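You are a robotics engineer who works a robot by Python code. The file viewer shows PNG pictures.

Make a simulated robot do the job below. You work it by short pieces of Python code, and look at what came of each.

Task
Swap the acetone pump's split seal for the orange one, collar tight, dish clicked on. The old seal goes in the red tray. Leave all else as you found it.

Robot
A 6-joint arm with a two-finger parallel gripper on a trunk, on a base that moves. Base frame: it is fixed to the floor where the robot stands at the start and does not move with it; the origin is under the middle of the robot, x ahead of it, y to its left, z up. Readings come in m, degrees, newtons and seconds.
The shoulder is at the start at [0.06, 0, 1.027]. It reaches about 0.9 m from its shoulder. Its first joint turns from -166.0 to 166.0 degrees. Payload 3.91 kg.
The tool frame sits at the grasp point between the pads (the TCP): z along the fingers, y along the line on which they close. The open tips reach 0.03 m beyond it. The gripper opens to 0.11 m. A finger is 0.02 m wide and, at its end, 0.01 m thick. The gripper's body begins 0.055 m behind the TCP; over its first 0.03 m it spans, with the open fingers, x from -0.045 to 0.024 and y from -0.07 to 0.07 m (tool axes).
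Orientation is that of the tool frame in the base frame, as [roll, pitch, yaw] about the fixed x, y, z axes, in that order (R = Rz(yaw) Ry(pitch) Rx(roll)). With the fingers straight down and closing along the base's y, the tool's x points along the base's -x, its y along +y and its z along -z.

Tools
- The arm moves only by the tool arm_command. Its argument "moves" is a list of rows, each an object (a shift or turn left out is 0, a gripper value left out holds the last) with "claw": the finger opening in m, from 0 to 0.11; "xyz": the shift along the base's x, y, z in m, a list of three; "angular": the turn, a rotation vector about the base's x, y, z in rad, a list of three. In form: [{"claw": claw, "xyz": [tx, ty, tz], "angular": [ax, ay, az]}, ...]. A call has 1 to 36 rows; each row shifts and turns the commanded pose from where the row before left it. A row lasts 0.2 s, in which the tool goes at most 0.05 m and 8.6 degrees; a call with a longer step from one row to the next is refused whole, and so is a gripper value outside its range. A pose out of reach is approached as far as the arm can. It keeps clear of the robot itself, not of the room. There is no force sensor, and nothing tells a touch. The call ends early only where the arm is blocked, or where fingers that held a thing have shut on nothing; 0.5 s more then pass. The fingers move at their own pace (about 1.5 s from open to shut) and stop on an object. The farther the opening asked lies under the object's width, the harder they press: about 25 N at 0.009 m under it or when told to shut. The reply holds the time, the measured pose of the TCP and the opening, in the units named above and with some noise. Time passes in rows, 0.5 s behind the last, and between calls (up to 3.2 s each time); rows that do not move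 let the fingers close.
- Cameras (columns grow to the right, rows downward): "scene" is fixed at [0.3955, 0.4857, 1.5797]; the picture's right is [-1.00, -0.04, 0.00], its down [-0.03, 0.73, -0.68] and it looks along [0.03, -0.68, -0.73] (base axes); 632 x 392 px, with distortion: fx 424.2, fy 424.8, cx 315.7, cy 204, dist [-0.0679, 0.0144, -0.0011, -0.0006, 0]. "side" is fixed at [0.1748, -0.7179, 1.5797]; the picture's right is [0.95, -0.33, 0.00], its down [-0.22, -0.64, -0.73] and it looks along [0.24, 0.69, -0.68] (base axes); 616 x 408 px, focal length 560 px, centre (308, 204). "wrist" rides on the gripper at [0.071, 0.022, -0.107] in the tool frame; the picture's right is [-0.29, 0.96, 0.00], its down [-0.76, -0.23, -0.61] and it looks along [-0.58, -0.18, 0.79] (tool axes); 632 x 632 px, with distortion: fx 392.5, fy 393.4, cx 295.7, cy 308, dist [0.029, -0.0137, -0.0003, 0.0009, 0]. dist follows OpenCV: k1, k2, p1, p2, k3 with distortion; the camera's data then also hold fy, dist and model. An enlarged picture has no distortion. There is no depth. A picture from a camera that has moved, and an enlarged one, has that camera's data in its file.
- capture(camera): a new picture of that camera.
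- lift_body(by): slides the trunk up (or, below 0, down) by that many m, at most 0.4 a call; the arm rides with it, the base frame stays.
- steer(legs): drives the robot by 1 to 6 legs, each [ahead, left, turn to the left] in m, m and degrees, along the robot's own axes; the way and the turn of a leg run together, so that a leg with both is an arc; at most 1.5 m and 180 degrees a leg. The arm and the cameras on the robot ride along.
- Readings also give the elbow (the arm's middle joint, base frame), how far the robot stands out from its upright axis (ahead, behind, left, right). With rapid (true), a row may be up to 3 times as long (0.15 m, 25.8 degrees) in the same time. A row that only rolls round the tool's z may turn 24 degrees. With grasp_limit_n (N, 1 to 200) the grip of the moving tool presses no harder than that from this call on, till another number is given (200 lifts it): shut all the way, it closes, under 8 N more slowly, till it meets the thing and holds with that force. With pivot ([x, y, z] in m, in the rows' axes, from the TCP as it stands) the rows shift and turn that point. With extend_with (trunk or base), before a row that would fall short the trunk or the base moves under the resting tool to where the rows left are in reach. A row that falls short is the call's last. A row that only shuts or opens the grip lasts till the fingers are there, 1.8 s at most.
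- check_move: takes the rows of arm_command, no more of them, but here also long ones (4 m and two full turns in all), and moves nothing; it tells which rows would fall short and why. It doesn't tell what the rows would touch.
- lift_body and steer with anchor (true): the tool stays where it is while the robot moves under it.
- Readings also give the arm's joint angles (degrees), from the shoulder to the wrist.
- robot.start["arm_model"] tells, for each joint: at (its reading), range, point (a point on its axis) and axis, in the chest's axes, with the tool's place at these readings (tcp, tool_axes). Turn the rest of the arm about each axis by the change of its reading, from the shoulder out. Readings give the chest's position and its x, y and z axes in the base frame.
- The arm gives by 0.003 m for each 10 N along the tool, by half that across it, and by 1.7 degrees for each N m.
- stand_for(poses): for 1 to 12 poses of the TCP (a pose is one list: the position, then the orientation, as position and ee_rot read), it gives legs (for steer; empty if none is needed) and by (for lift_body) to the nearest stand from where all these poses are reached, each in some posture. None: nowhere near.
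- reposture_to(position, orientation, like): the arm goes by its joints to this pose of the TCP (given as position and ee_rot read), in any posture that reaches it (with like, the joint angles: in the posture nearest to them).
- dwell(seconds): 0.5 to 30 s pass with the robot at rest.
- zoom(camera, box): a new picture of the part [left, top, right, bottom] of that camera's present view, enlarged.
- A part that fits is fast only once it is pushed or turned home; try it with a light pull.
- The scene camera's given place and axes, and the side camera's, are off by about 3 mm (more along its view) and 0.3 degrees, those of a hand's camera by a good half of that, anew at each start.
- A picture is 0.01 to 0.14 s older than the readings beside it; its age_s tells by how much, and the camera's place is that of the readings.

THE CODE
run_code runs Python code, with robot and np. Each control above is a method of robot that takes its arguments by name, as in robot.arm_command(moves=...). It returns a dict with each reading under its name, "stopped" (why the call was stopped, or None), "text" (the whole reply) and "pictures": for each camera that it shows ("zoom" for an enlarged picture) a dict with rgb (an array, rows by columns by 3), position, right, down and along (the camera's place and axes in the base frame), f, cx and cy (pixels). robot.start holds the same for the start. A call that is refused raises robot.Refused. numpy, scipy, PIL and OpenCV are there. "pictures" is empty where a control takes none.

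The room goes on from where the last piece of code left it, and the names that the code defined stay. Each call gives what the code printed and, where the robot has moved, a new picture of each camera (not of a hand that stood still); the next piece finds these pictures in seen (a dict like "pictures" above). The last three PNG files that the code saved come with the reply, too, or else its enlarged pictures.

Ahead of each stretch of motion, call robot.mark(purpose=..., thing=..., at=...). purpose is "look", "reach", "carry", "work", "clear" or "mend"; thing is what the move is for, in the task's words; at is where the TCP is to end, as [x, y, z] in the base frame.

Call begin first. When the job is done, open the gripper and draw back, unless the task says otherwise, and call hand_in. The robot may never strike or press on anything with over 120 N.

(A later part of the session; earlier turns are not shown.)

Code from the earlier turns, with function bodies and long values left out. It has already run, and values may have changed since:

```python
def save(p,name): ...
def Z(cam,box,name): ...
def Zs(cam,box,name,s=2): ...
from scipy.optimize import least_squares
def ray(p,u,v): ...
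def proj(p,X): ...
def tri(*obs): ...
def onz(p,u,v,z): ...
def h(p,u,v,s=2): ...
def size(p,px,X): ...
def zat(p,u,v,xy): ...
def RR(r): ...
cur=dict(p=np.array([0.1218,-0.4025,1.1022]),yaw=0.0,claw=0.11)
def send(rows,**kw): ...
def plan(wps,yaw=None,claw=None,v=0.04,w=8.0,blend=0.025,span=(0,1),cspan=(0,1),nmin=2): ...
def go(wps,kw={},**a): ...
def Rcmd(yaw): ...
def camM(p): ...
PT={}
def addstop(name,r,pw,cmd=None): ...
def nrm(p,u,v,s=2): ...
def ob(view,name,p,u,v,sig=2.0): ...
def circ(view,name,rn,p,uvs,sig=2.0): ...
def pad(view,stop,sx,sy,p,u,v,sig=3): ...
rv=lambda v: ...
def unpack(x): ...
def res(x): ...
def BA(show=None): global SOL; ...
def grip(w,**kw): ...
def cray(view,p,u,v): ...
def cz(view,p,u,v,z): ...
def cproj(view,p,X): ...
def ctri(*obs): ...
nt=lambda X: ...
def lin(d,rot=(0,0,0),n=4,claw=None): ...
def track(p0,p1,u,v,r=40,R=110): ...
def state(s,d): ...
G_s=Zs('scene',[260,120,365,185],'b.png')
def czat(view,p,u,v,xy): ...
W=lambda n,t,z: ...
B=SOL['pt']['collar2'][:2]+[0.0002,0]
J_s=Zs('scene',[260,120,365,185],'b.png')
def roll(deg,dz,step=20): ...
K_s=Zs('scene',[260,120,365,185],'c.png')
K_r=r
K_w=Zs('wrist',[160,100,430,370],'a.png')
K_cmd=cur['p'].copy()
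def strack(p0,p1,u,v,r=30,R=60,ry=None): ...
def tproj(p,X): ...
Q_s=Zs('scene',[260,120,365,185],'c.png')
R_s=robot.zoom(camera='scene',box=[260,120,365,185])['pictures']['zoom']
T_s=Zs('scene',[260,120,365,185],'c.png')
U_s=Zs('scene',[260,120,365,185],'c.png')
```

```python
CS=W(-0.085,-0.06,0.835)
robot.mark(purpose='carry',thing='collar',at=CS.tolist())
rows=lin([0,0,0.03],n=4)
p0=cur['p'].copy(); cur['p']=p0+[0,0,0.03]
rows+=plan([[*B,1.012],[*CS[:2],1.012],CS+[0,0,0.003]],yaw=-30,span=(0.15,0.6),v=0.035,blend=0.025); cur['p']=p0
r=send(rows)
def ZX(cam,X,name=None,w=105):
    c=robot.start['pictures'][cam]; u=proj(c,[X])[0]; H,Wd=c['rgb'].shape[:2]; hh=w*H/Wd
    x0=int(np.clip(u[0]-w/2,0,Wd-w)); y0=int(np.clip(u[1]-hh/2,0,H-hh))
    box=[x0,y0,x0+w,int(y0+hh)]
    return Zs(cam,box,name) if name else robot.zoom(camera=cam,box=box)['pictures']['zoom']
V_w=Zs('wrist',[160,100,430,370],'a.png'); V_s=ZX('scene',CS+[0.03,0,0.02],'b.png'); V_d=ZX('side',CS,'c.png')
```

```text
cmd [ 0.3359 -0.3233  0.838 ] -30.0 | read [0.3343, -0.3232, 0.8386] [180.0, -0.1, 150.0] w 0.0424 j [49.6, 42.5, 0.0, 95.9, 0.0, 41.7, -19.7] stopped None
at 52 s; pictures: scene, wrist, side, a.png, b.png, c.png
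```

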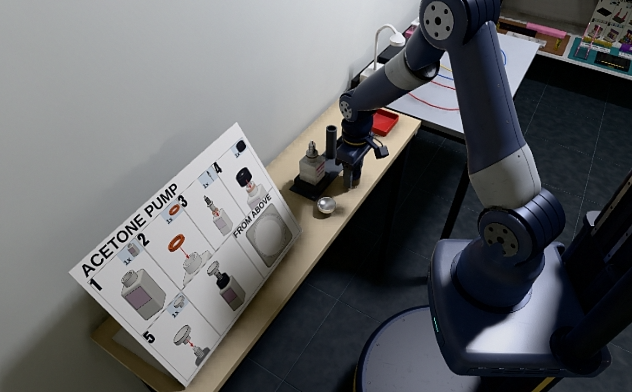

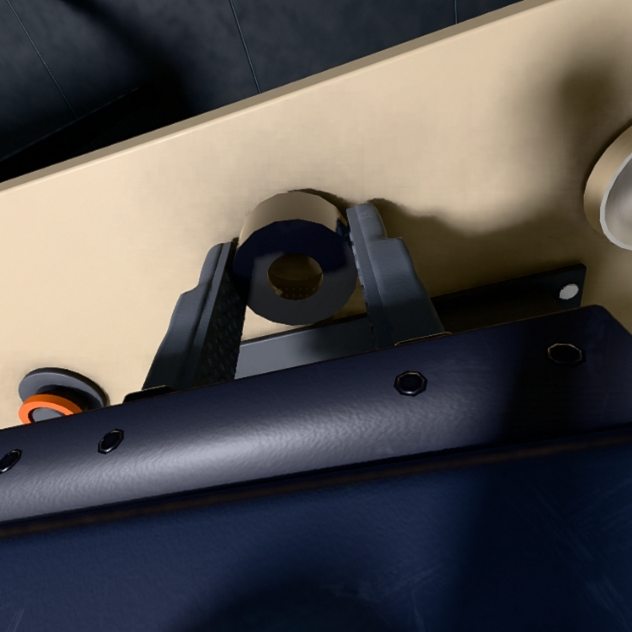

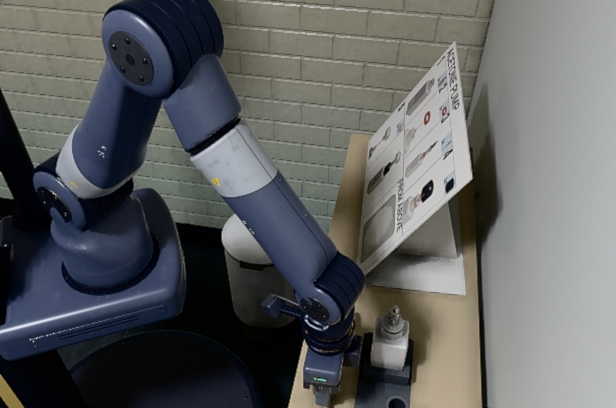

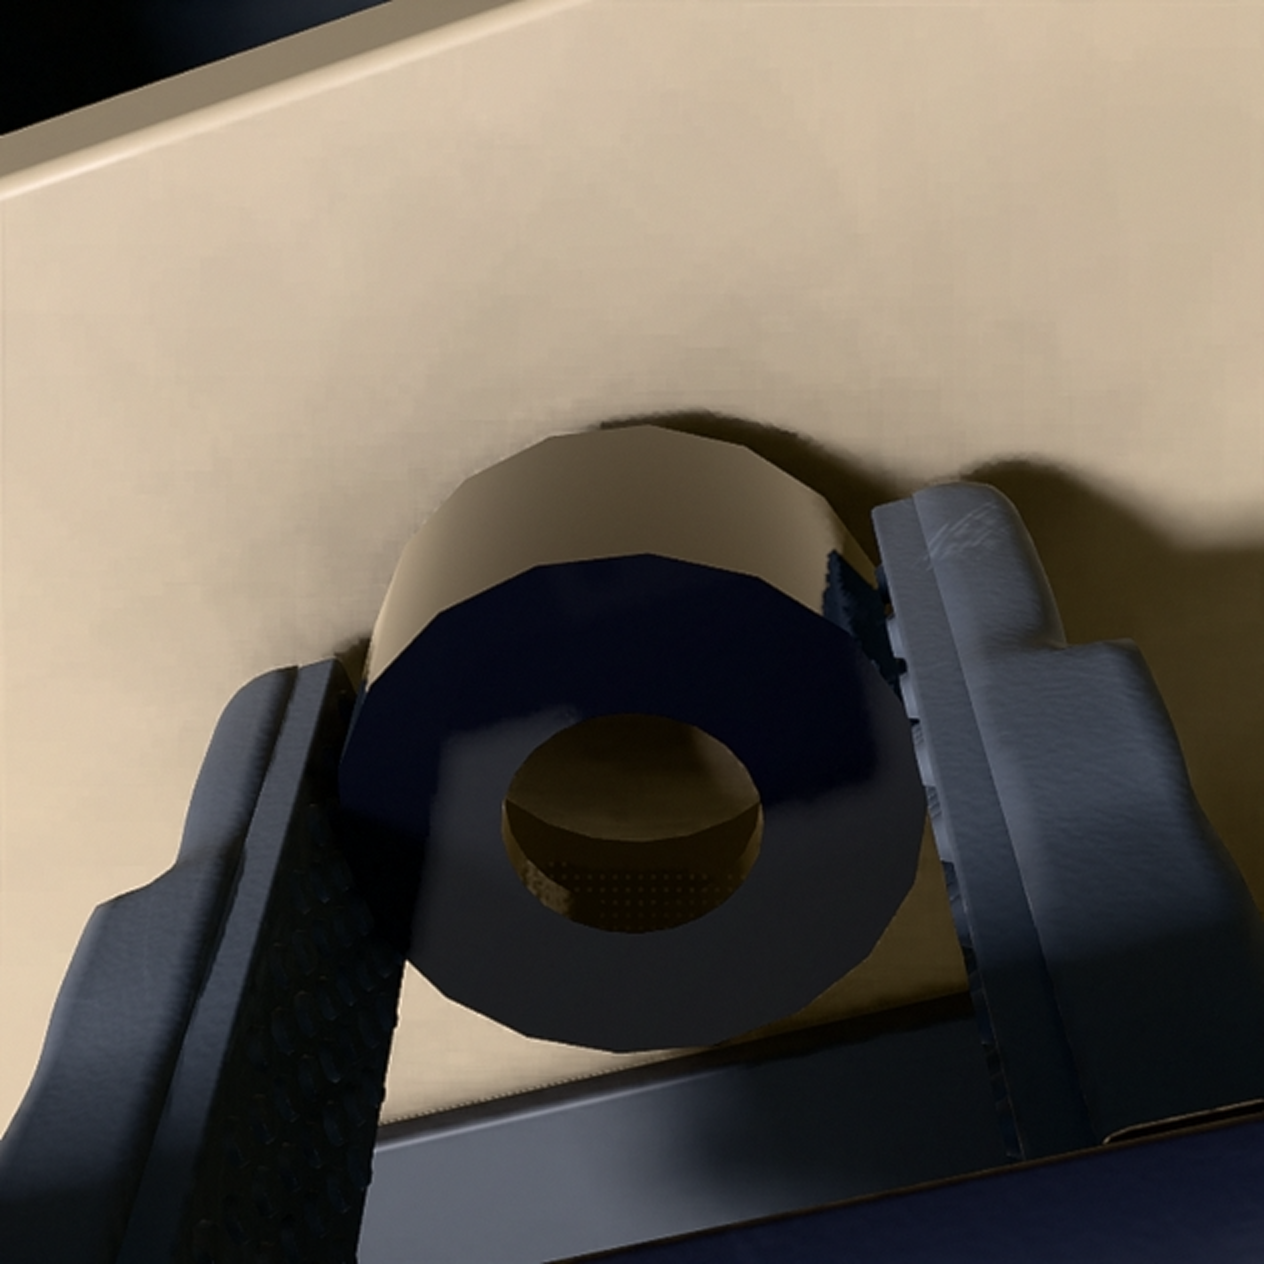

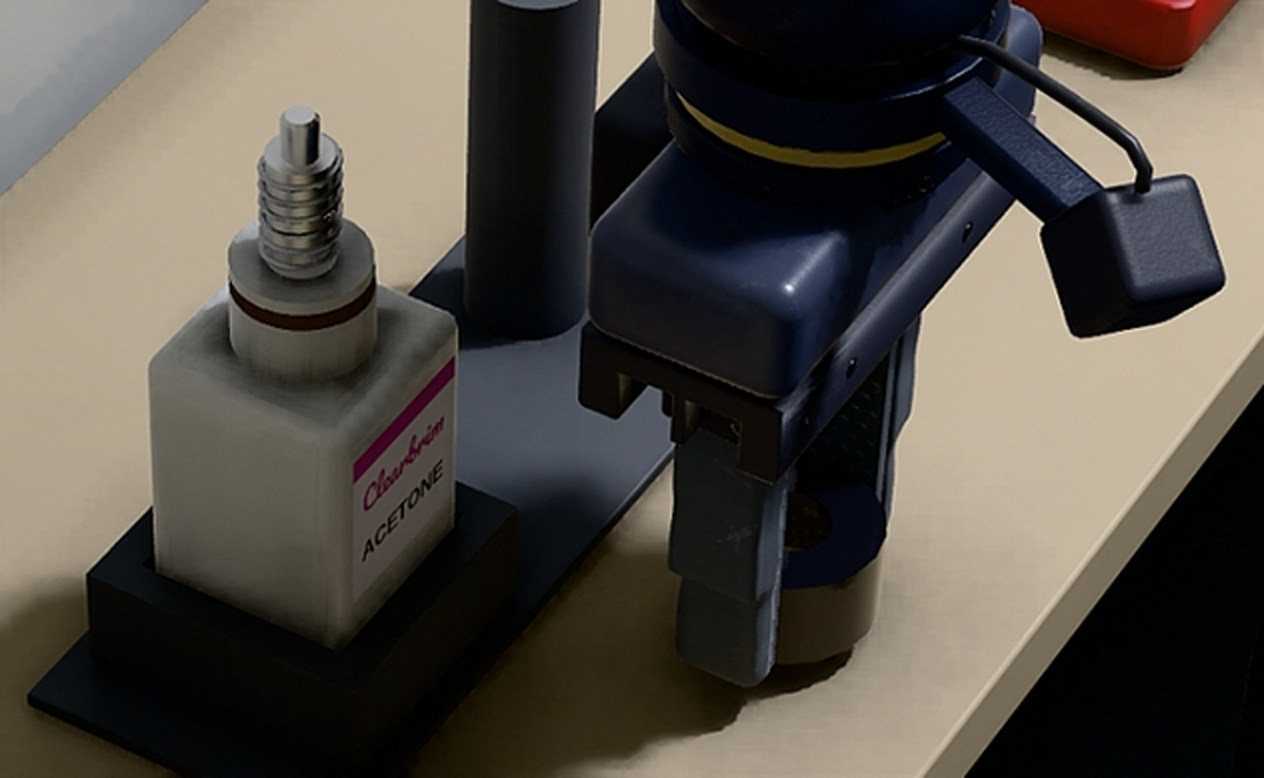

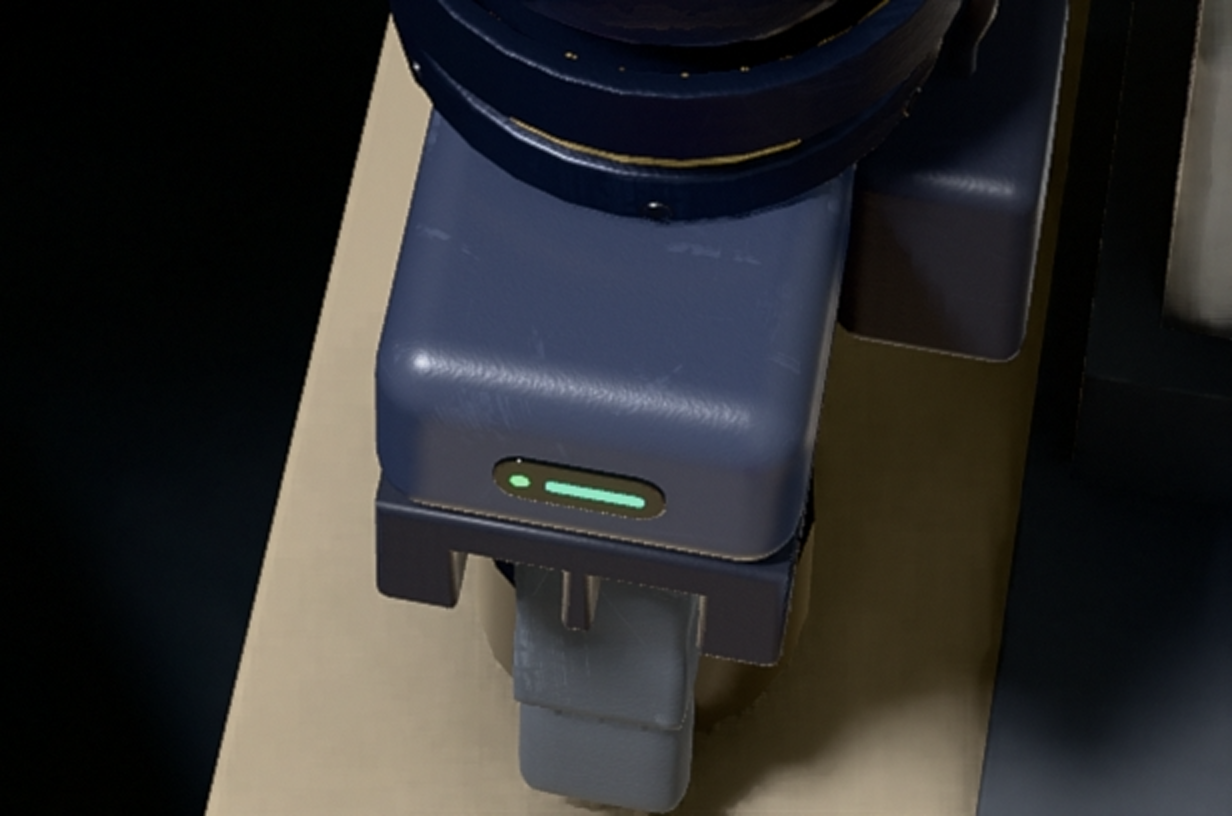

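```python
def tray_(p,u,v):
    d=SOL['M']@np.r_[nrm(p,u,v)/SOL['fs'],1]; return SOL['C'],d
def tcirc(p,uvs,rad=None,z=None):
    D=np.array([tray_(p,*q)[1] for q in uvs]);C=SOL['C']
    def f(x):
        zz,rr=(x[2],rad) if z is None else (z,x[2]); P=C+D*((zz-C[2])/D[:,2])[:,None]; return np.linalg.norm(P[:,:2]-x[:2],axis=1)-rr
    o=least_squares(f,[0,0,0.02],x_scale=1e-3); return (o.x*1e3).round(2),round(float(np.abs(o.fun).max()*1e3),2)
print('collar in hand',tcirc(V_w,[(648,553),(757,576),(847,633),(908,714),(927,797),(915,881),(870,957),(799,1014),(714,1045),(621,1052),(528,1036),(449,998),(372,685),(440,610),(537,566)],rad=0.0215))
for nme,v in [('flange top',306),('seal top',317),('seal bottom',332),('neck bottom',381)]: print(nme,czat('scene',V_s,303,v,B+[0,0.015]))
print('spring bottom',czat('scene',V_s,301,281,B+[0,0.008]), czat('scene',V_s,300,115,B))
r=send(lin([0,0,-0.0035],n=2)); CS=cur['p'].copy()
robot.mark(purpose='clear',thing='collar',at=(CS+[0,0,0.04]).tolist())
r=grip(0.058)
V_w2=robot.zoom(camera='wrist',box=[160,100,430,370])['pictures']['zoom']; print('collar shift on release',strack(V_w,V_w2,630,1045,60,30,25))
robot.mark(purpose='reach',thing='pump',at=[*B,0.945])
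r=go([[*CS[:2],1.01],[*B,1.01],[*B,0.965]],yaw=50,span=(0.45,0.95),claw=0.04,cspan=(0.3,1),blend=0.04)
X_r=r; X_w=Zs('wrist',[160,100,430,370],'a.png'); X_s=Zs('scene',[260,120,365,185],'b.png'); X_d=Zs('side',[345,295,450,365],'c.png')
```

```text
collar in hand (array([0.08, 0.05, 8.92]), 0.24)
flange top [ 0.4389 -0.298   0.9085]
seal top [ 0.4389 -0.298   0.9056]
seal bottom [ 0.439  -0.298   0.9015]
neck bottom [ 0.4391 -0.298   0.8883]
spring bottom [ 0.4397 -0.3049  0.9092] [ 0.44   -0.3129  0.9456]
cmd [ 0.3359 -0.3233  0.8345] -30.0 | read [0.3363, -0.3232, 0.8357] [180.0, -0.1, 150.0] w 0.0424 j [49.5, 42.9, 0.0, 96.0, 0.0, 41.2, -19.6] stopped None
cmd [ 0.3359 -0.3233  0.8345] -30.0 | read [0.3373, -0.3223, 0.8357] [180.0, -0.1, 150.0] w 0.0584 j [49.4, 42.9, 0.0, 96.0, 0.0, 41.2, -19.6] stopped None
collar shift on release None
cmd [ 0.44   -0.3129  0.965 ] 50.0 | read [0.4396, -0.3122, 0.9651] [-180.0, 0.2, -130.1] w 0.0402 j [39.5, 37.2, 0.0, 76.9, 0.1, 65.9, -89.4] stopped None
at 57 s; pictures: scene, wrist, side, a.png, b.png, c.png
```

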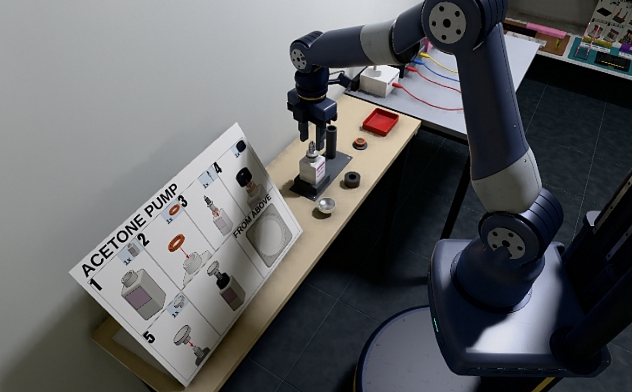

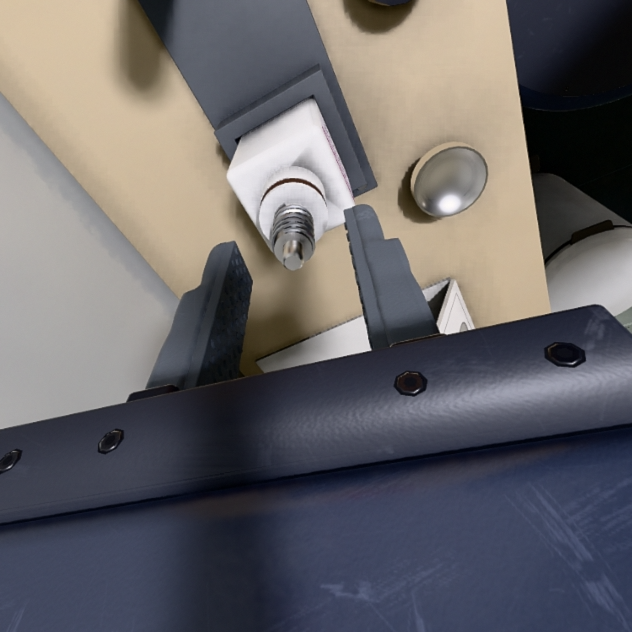

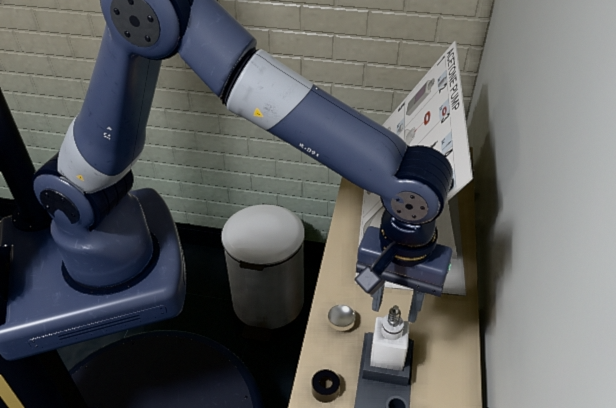

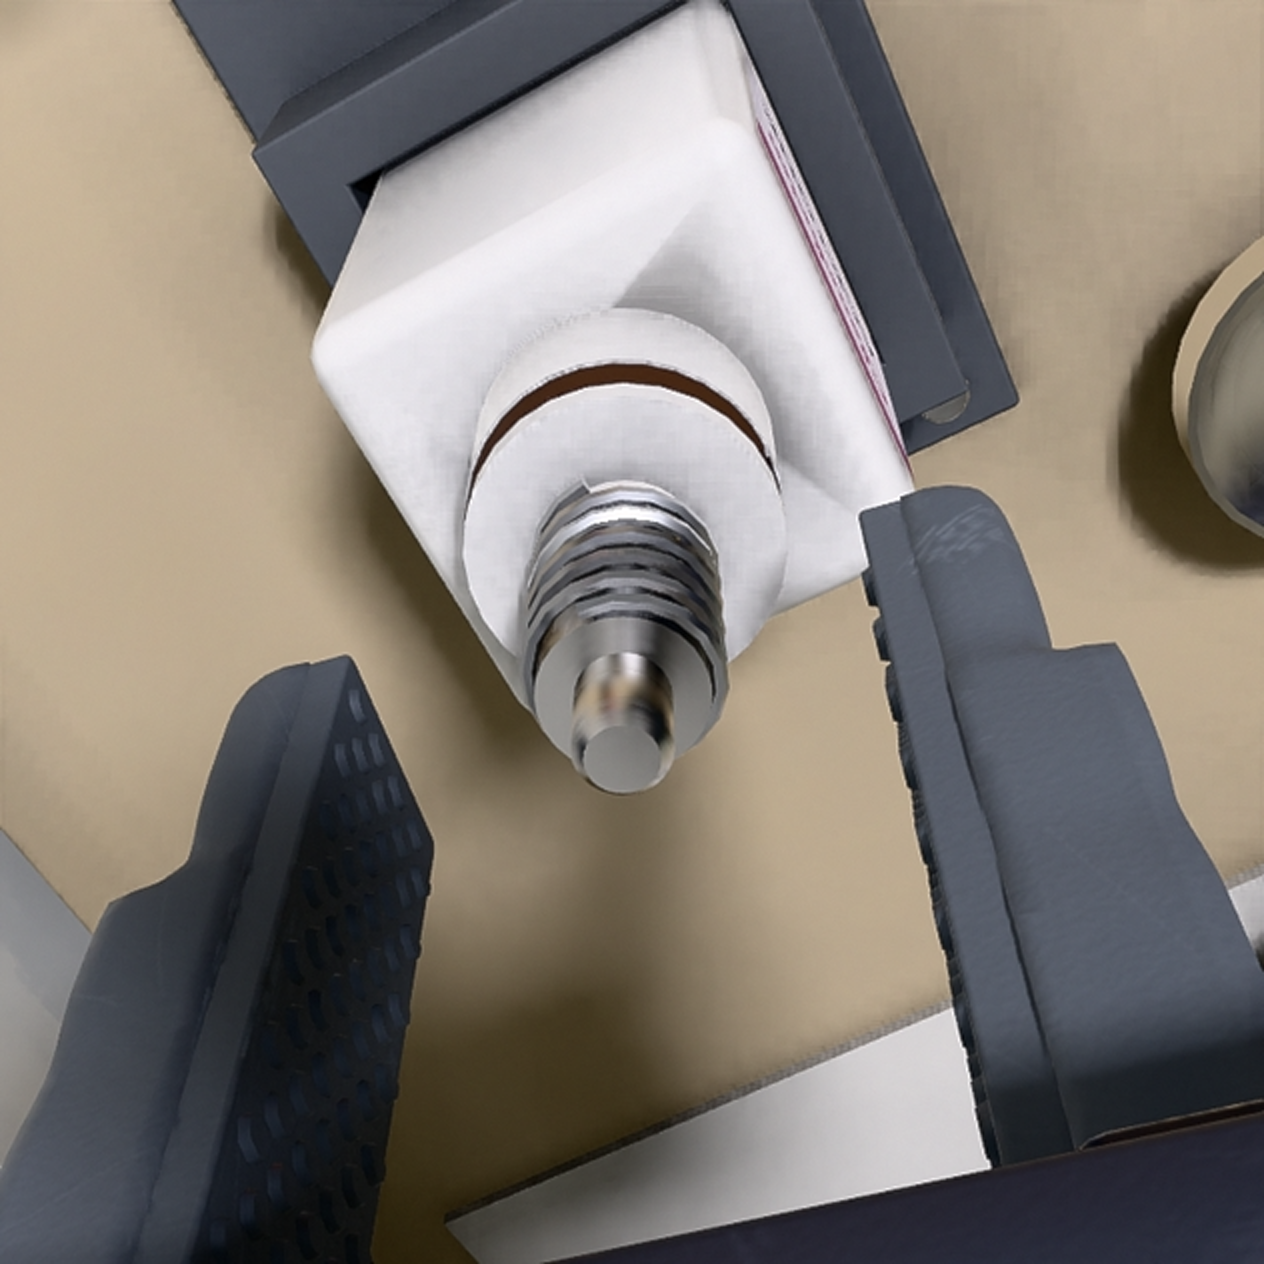

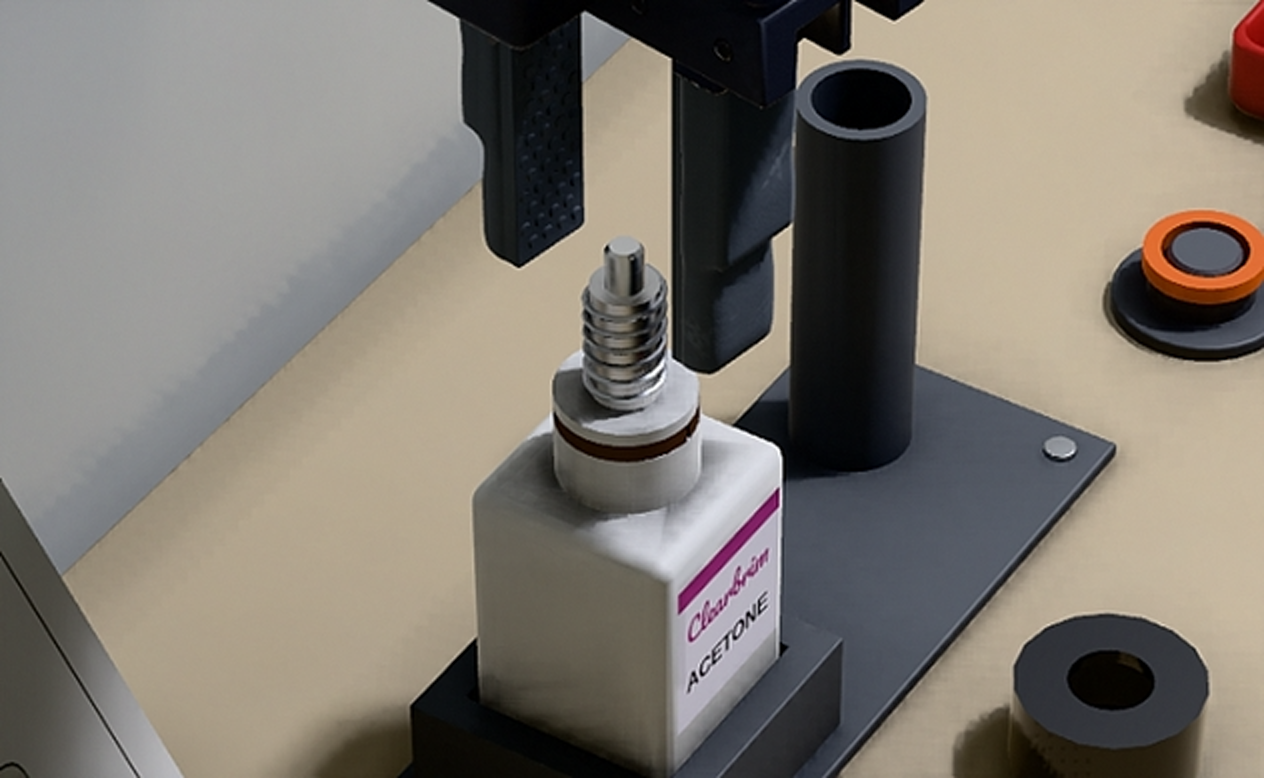

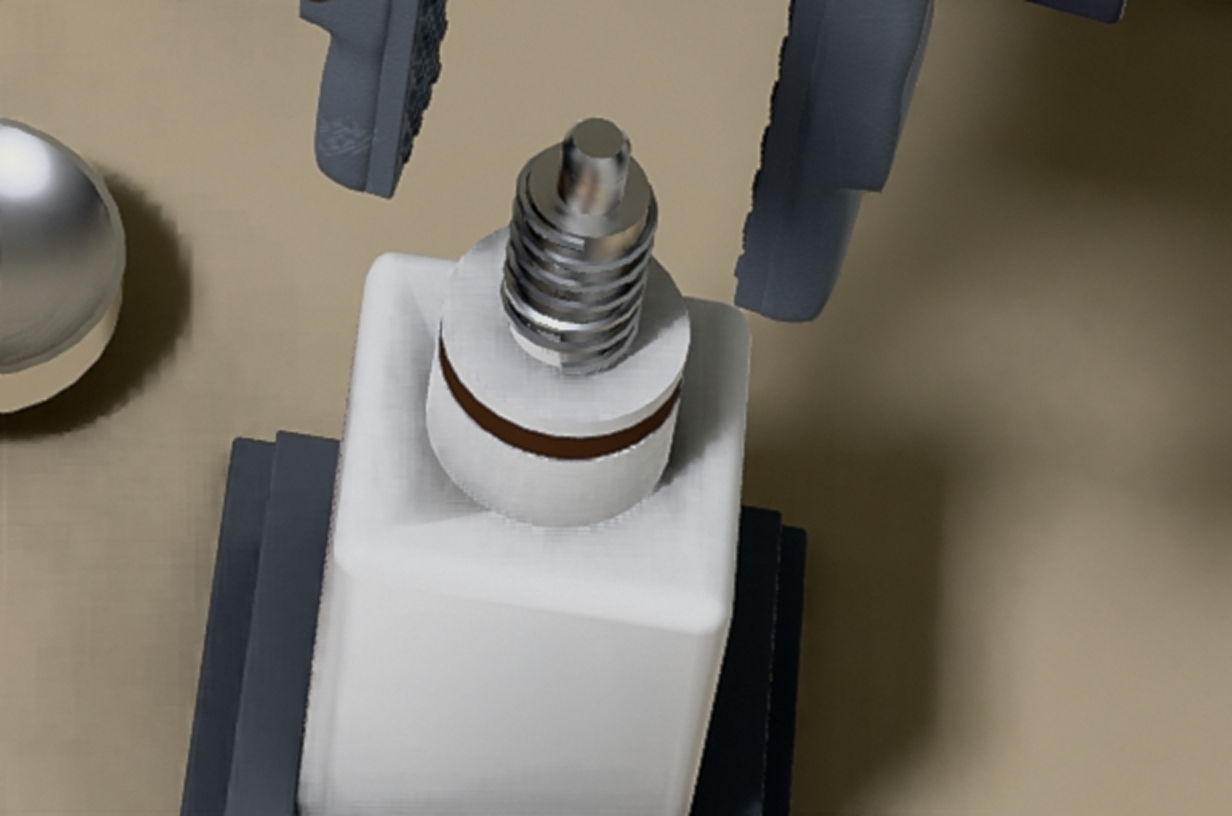

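```python
def tz(p,u,v,z):
    C,d=tray_(p,u,v); return C+d*(z-C[2])/d[2]
print('stem',ctri(('scene',X_s,624,245),('side',X_d,598,138)),'in tool',(tz(X_w,622,760,0.965-0.9456)*1e3).round(2))
addstop('X',X_r,X_w); PT['stem2']=[.44,-.313,.9456]
ob('X','stem2',X_w,622,760);ob('scene','stem2',X_s,624,245);ob('side','stem2',X_d,598,138)
ob('X','k2',X_w,252,153,3);ob('X','k3',X_w,969,391,3);ob('X','p3',X_w,1019,403,3)
pad('scene','X',-1,-1,X_s,519,268);pad('scene','X',1,-1,X_s,584,223);pad('side','X',1,1,X_d,391,198);pad('side','X',1,-1,X_d,734,304)
addstop('K',K_r,K_w,K_cmd); ob('K','s2',K_w,1040,78);ob('K','k1',K_w,313,46,3);ob('K','k3',K_w,996,85,3)
o=BA(['stem2','tube','seal','p1'])
robot.mark(purpose='reach',thing='pump',at=[*B,0.944])
r=go([[*B,0.944]],v=0.015); r=grip(0.0)
Y_w=robot.zoom(camera='wrist',box=[160,100,430,370])['pictures']['zoom']
robot.mark(purpose='carry',thing='pump',at=[*SOL['pt']['tube'][:2],0.938])
r=go([[*B,0.985]],v=0.012)
Z_w=Zs('wrist',[160,100,430,370],'a.png'); Z_s=Zs('scene',[260,110,365,175],'b.png'); Z_d=Zs('side',[345,275,450,345],'c.png')
```

```text
stem (array([ 0.44  , -0.3127,  0.9459]), [0.0, 0.0]) in tool [-0.22 -0.98 19.4 ]
cost 44.2 247 max 4.2 227 C [ 0.0705  0.0221 -0.1045] rot [-0.08 -0.12 -0.17] fs [-0.0001 -0.0006  0.0034] pad [0.0097 0.0009 0.0299]
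tube [ 0.3935 -0.425   0.8989] [0.4 0.5 0.9]
seal [ 0.3095 -0.4807  0.8151] [0.5 0.6 1.1]
p1 [ 0.3308 -0.4237  0.802 ] [0.5 0.5 1. ]
stem2 [ 0.44   -0.3126  0.9461] [0.4 0.4 0.8]
{'dish': np.float64(0.0226), 'collar': np.float64(0.0215), 'tube': np.float64(0.0144), 'tubei': np.float64(0.0113), 'seal': np.float64(0.015)}
0 [ 0.1216 -0.4023  1.1019] minus cmd [-0.2  0.2 -0.3] zaxis [-1.1e-03 -3.0e-04 -1.0e+00]
A [ 0.4435 -0.3103  1.0148] minus cmd [ 0.5  0.7 -0.2] zaxis [-0.0023  0.0014 -1.    ]
I [ 0.4386 -0.3145  0.9546] minus cmd [-0.9 -0.4 -0.4] zaxis [-6.e-04  2.e-03 -1.e+00]
X [ 0.4393 -0.3121  0.9653] minus cmd [-0.7  0.9  0.3] zaxis [ 0.0019  0.0025 -1.    ]
K [ 0.44   -0.3138  0.9251] minus cmd [-0.  -0.8  1.1] zaxis [-0.0064  0.0018 -1.    ]
cmd [ 0.44   -0.3129  0.944 ] 50.0 | read [0.4388, -0.3134, 0.9449] [-180.0, 0.2, -130.1] w 0.0402 j [39.5, 38.9, 0.0, 78.1, 0.1, 63.0, -89.4] stopped None
cmd [ 0.44   -0.3129  0.944 ] 50.0 | read [0.4391, -0.3115, 0.9457] [-180.0, 0.2, -130.1] w 0.0163 j [39.4, 38.8, 0.0, 78.0, 0.1, 63.2, -89.4] stopped None
cmd [ 0.44   -0.3129  0.985 ] 50.0 | read [0.4393, -0.3127, 0.9858] [179.9, 0.2, -130.1] w 0.0163 j [39.5, 35.8, 0.0, 75.2, 0.1, 69.0, -89.4] stopped None
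at 60 s; pictures: scene, wrist, side, a.png, b.png, c.png
```

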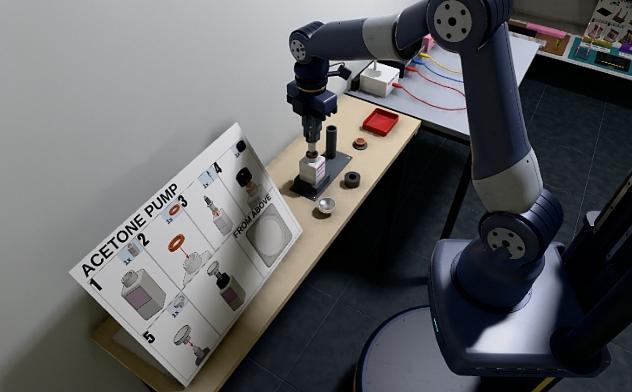

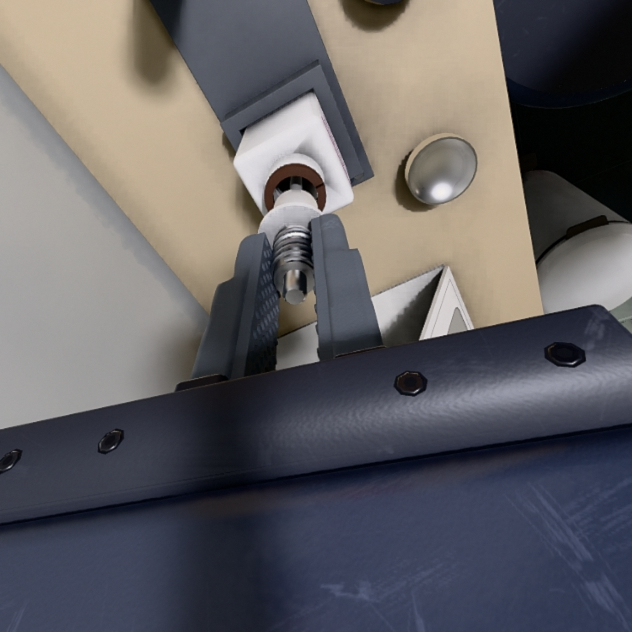

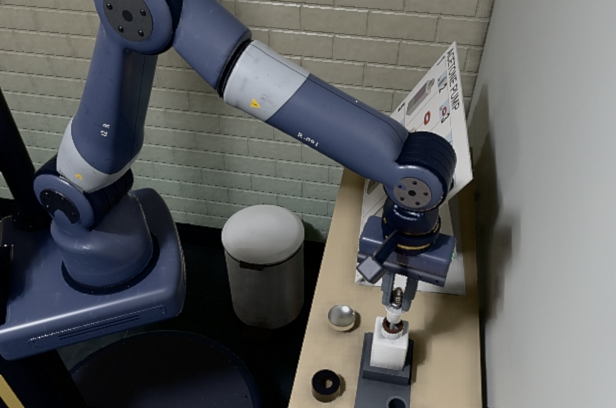

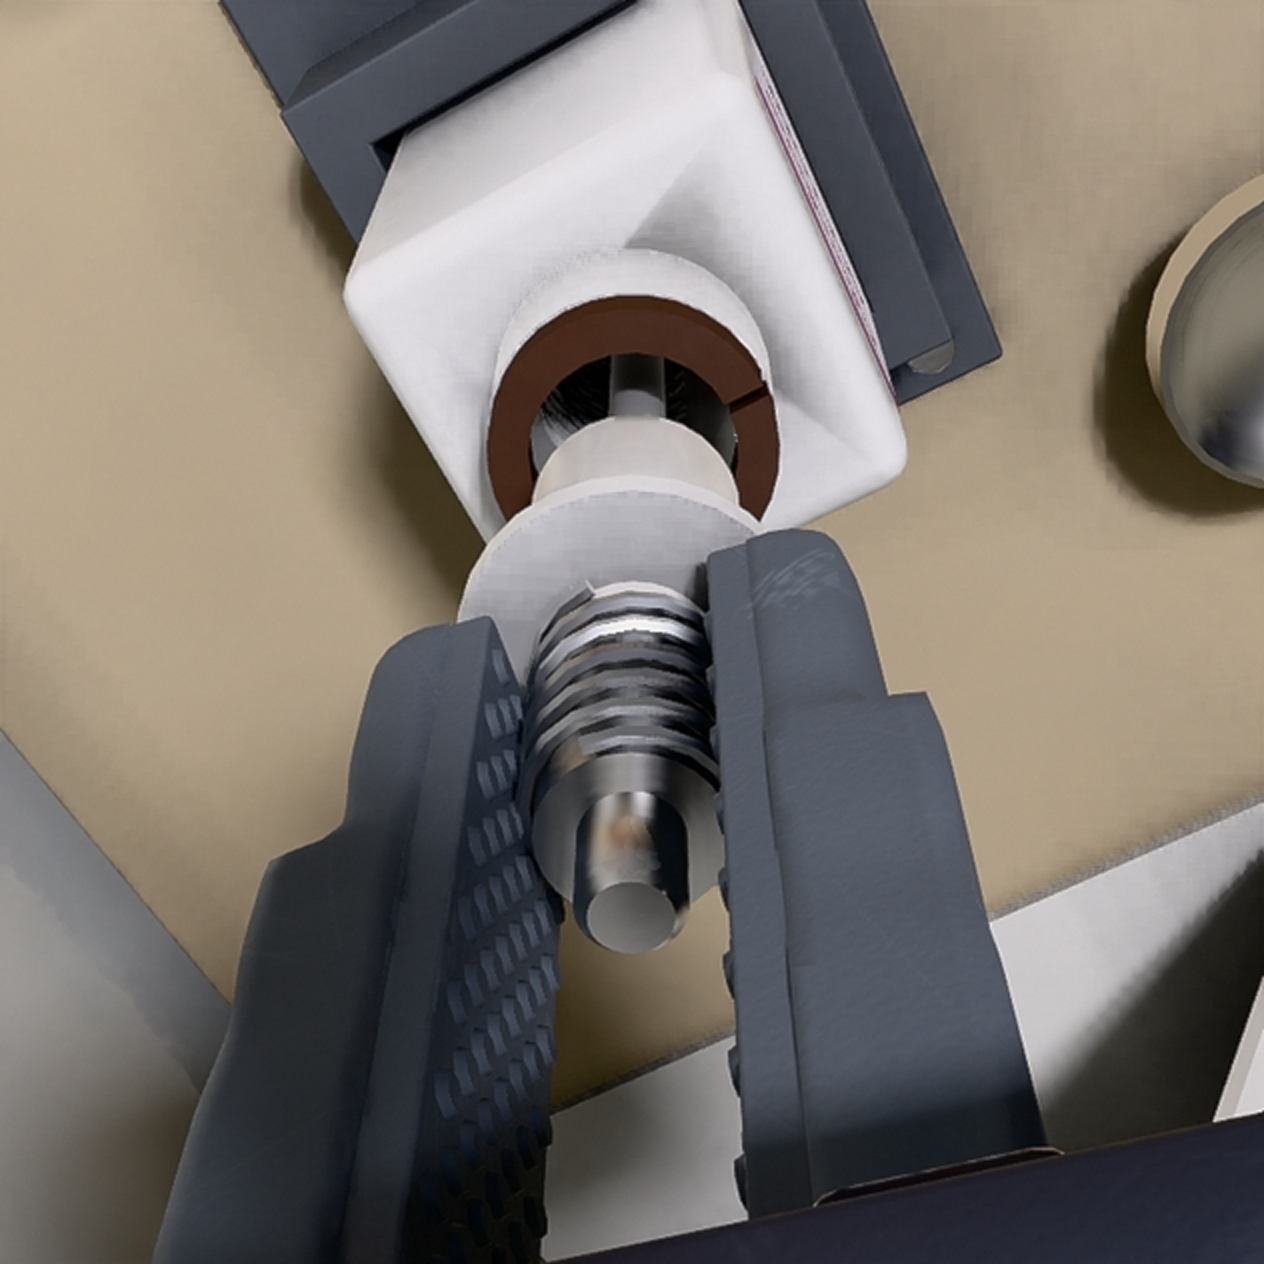

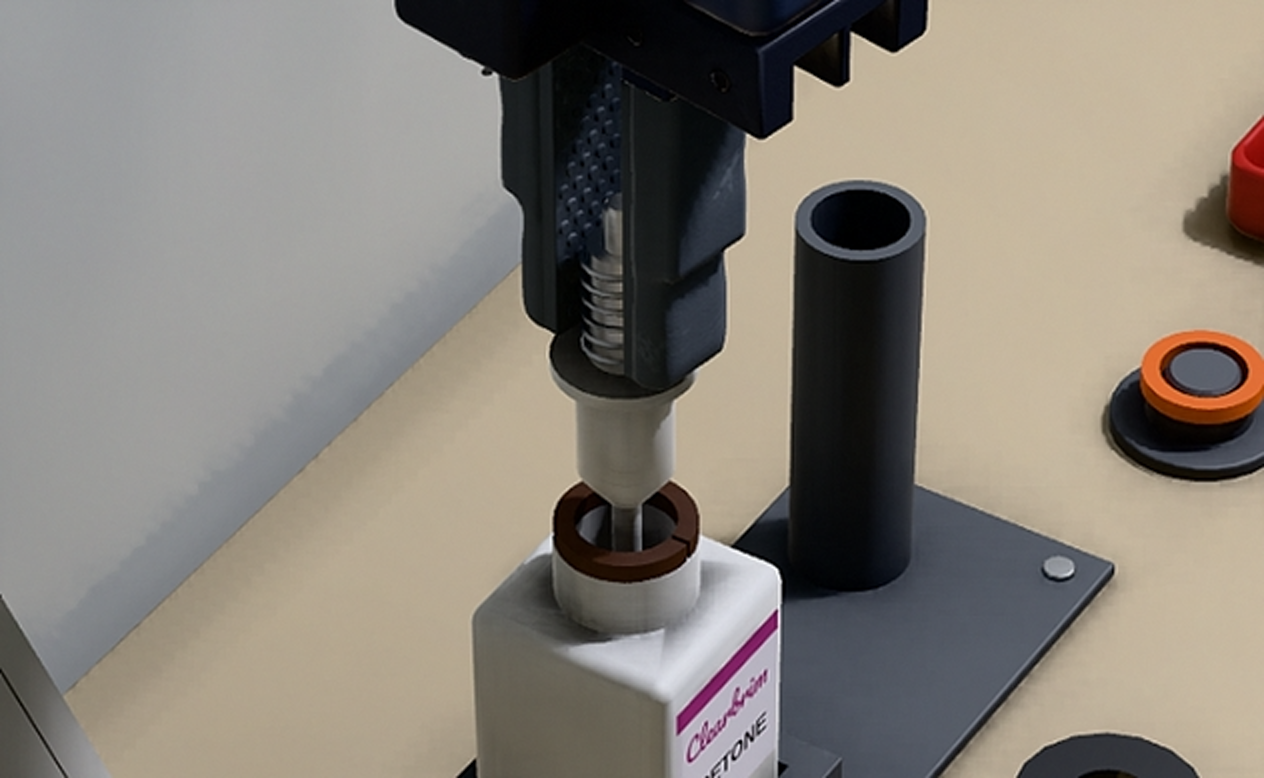

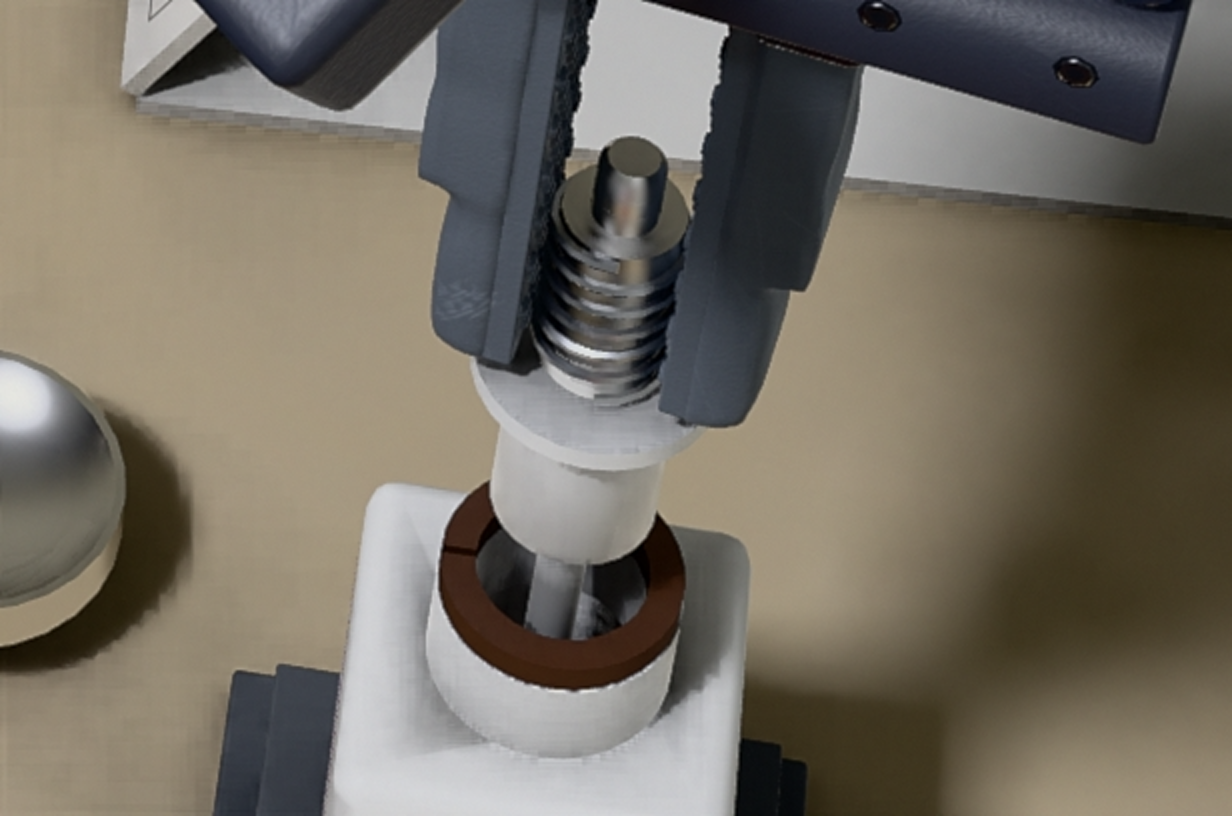

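```python
TB=SOL['pt']['tube'][:2].copy()
r=go([[*B,1.075],[*TB,1.075],[*TB,1.045]],v=0.035,blend=0.025)
a_w=Zs('wrist',[160,100,430,370],'a.png'); a_s=ZX('scene',[*TB,0.94],'b.png'); a_d=ZX('side',[*TB,0.92],'c.png')
```

```text
cmd [ 0.3935 -0.425   1.045 ] 50.0 | read [0.3946, -0.425, 1.0468] [-180.0, 0.2, -130.1] w 0.0163 j [51.8, 40.0, 0.0, 57.4, 0.1, 82.7, -101.7] stopped None
at 63 s; pictures: scene, wrist, side, a.png, b.png, c.png
```

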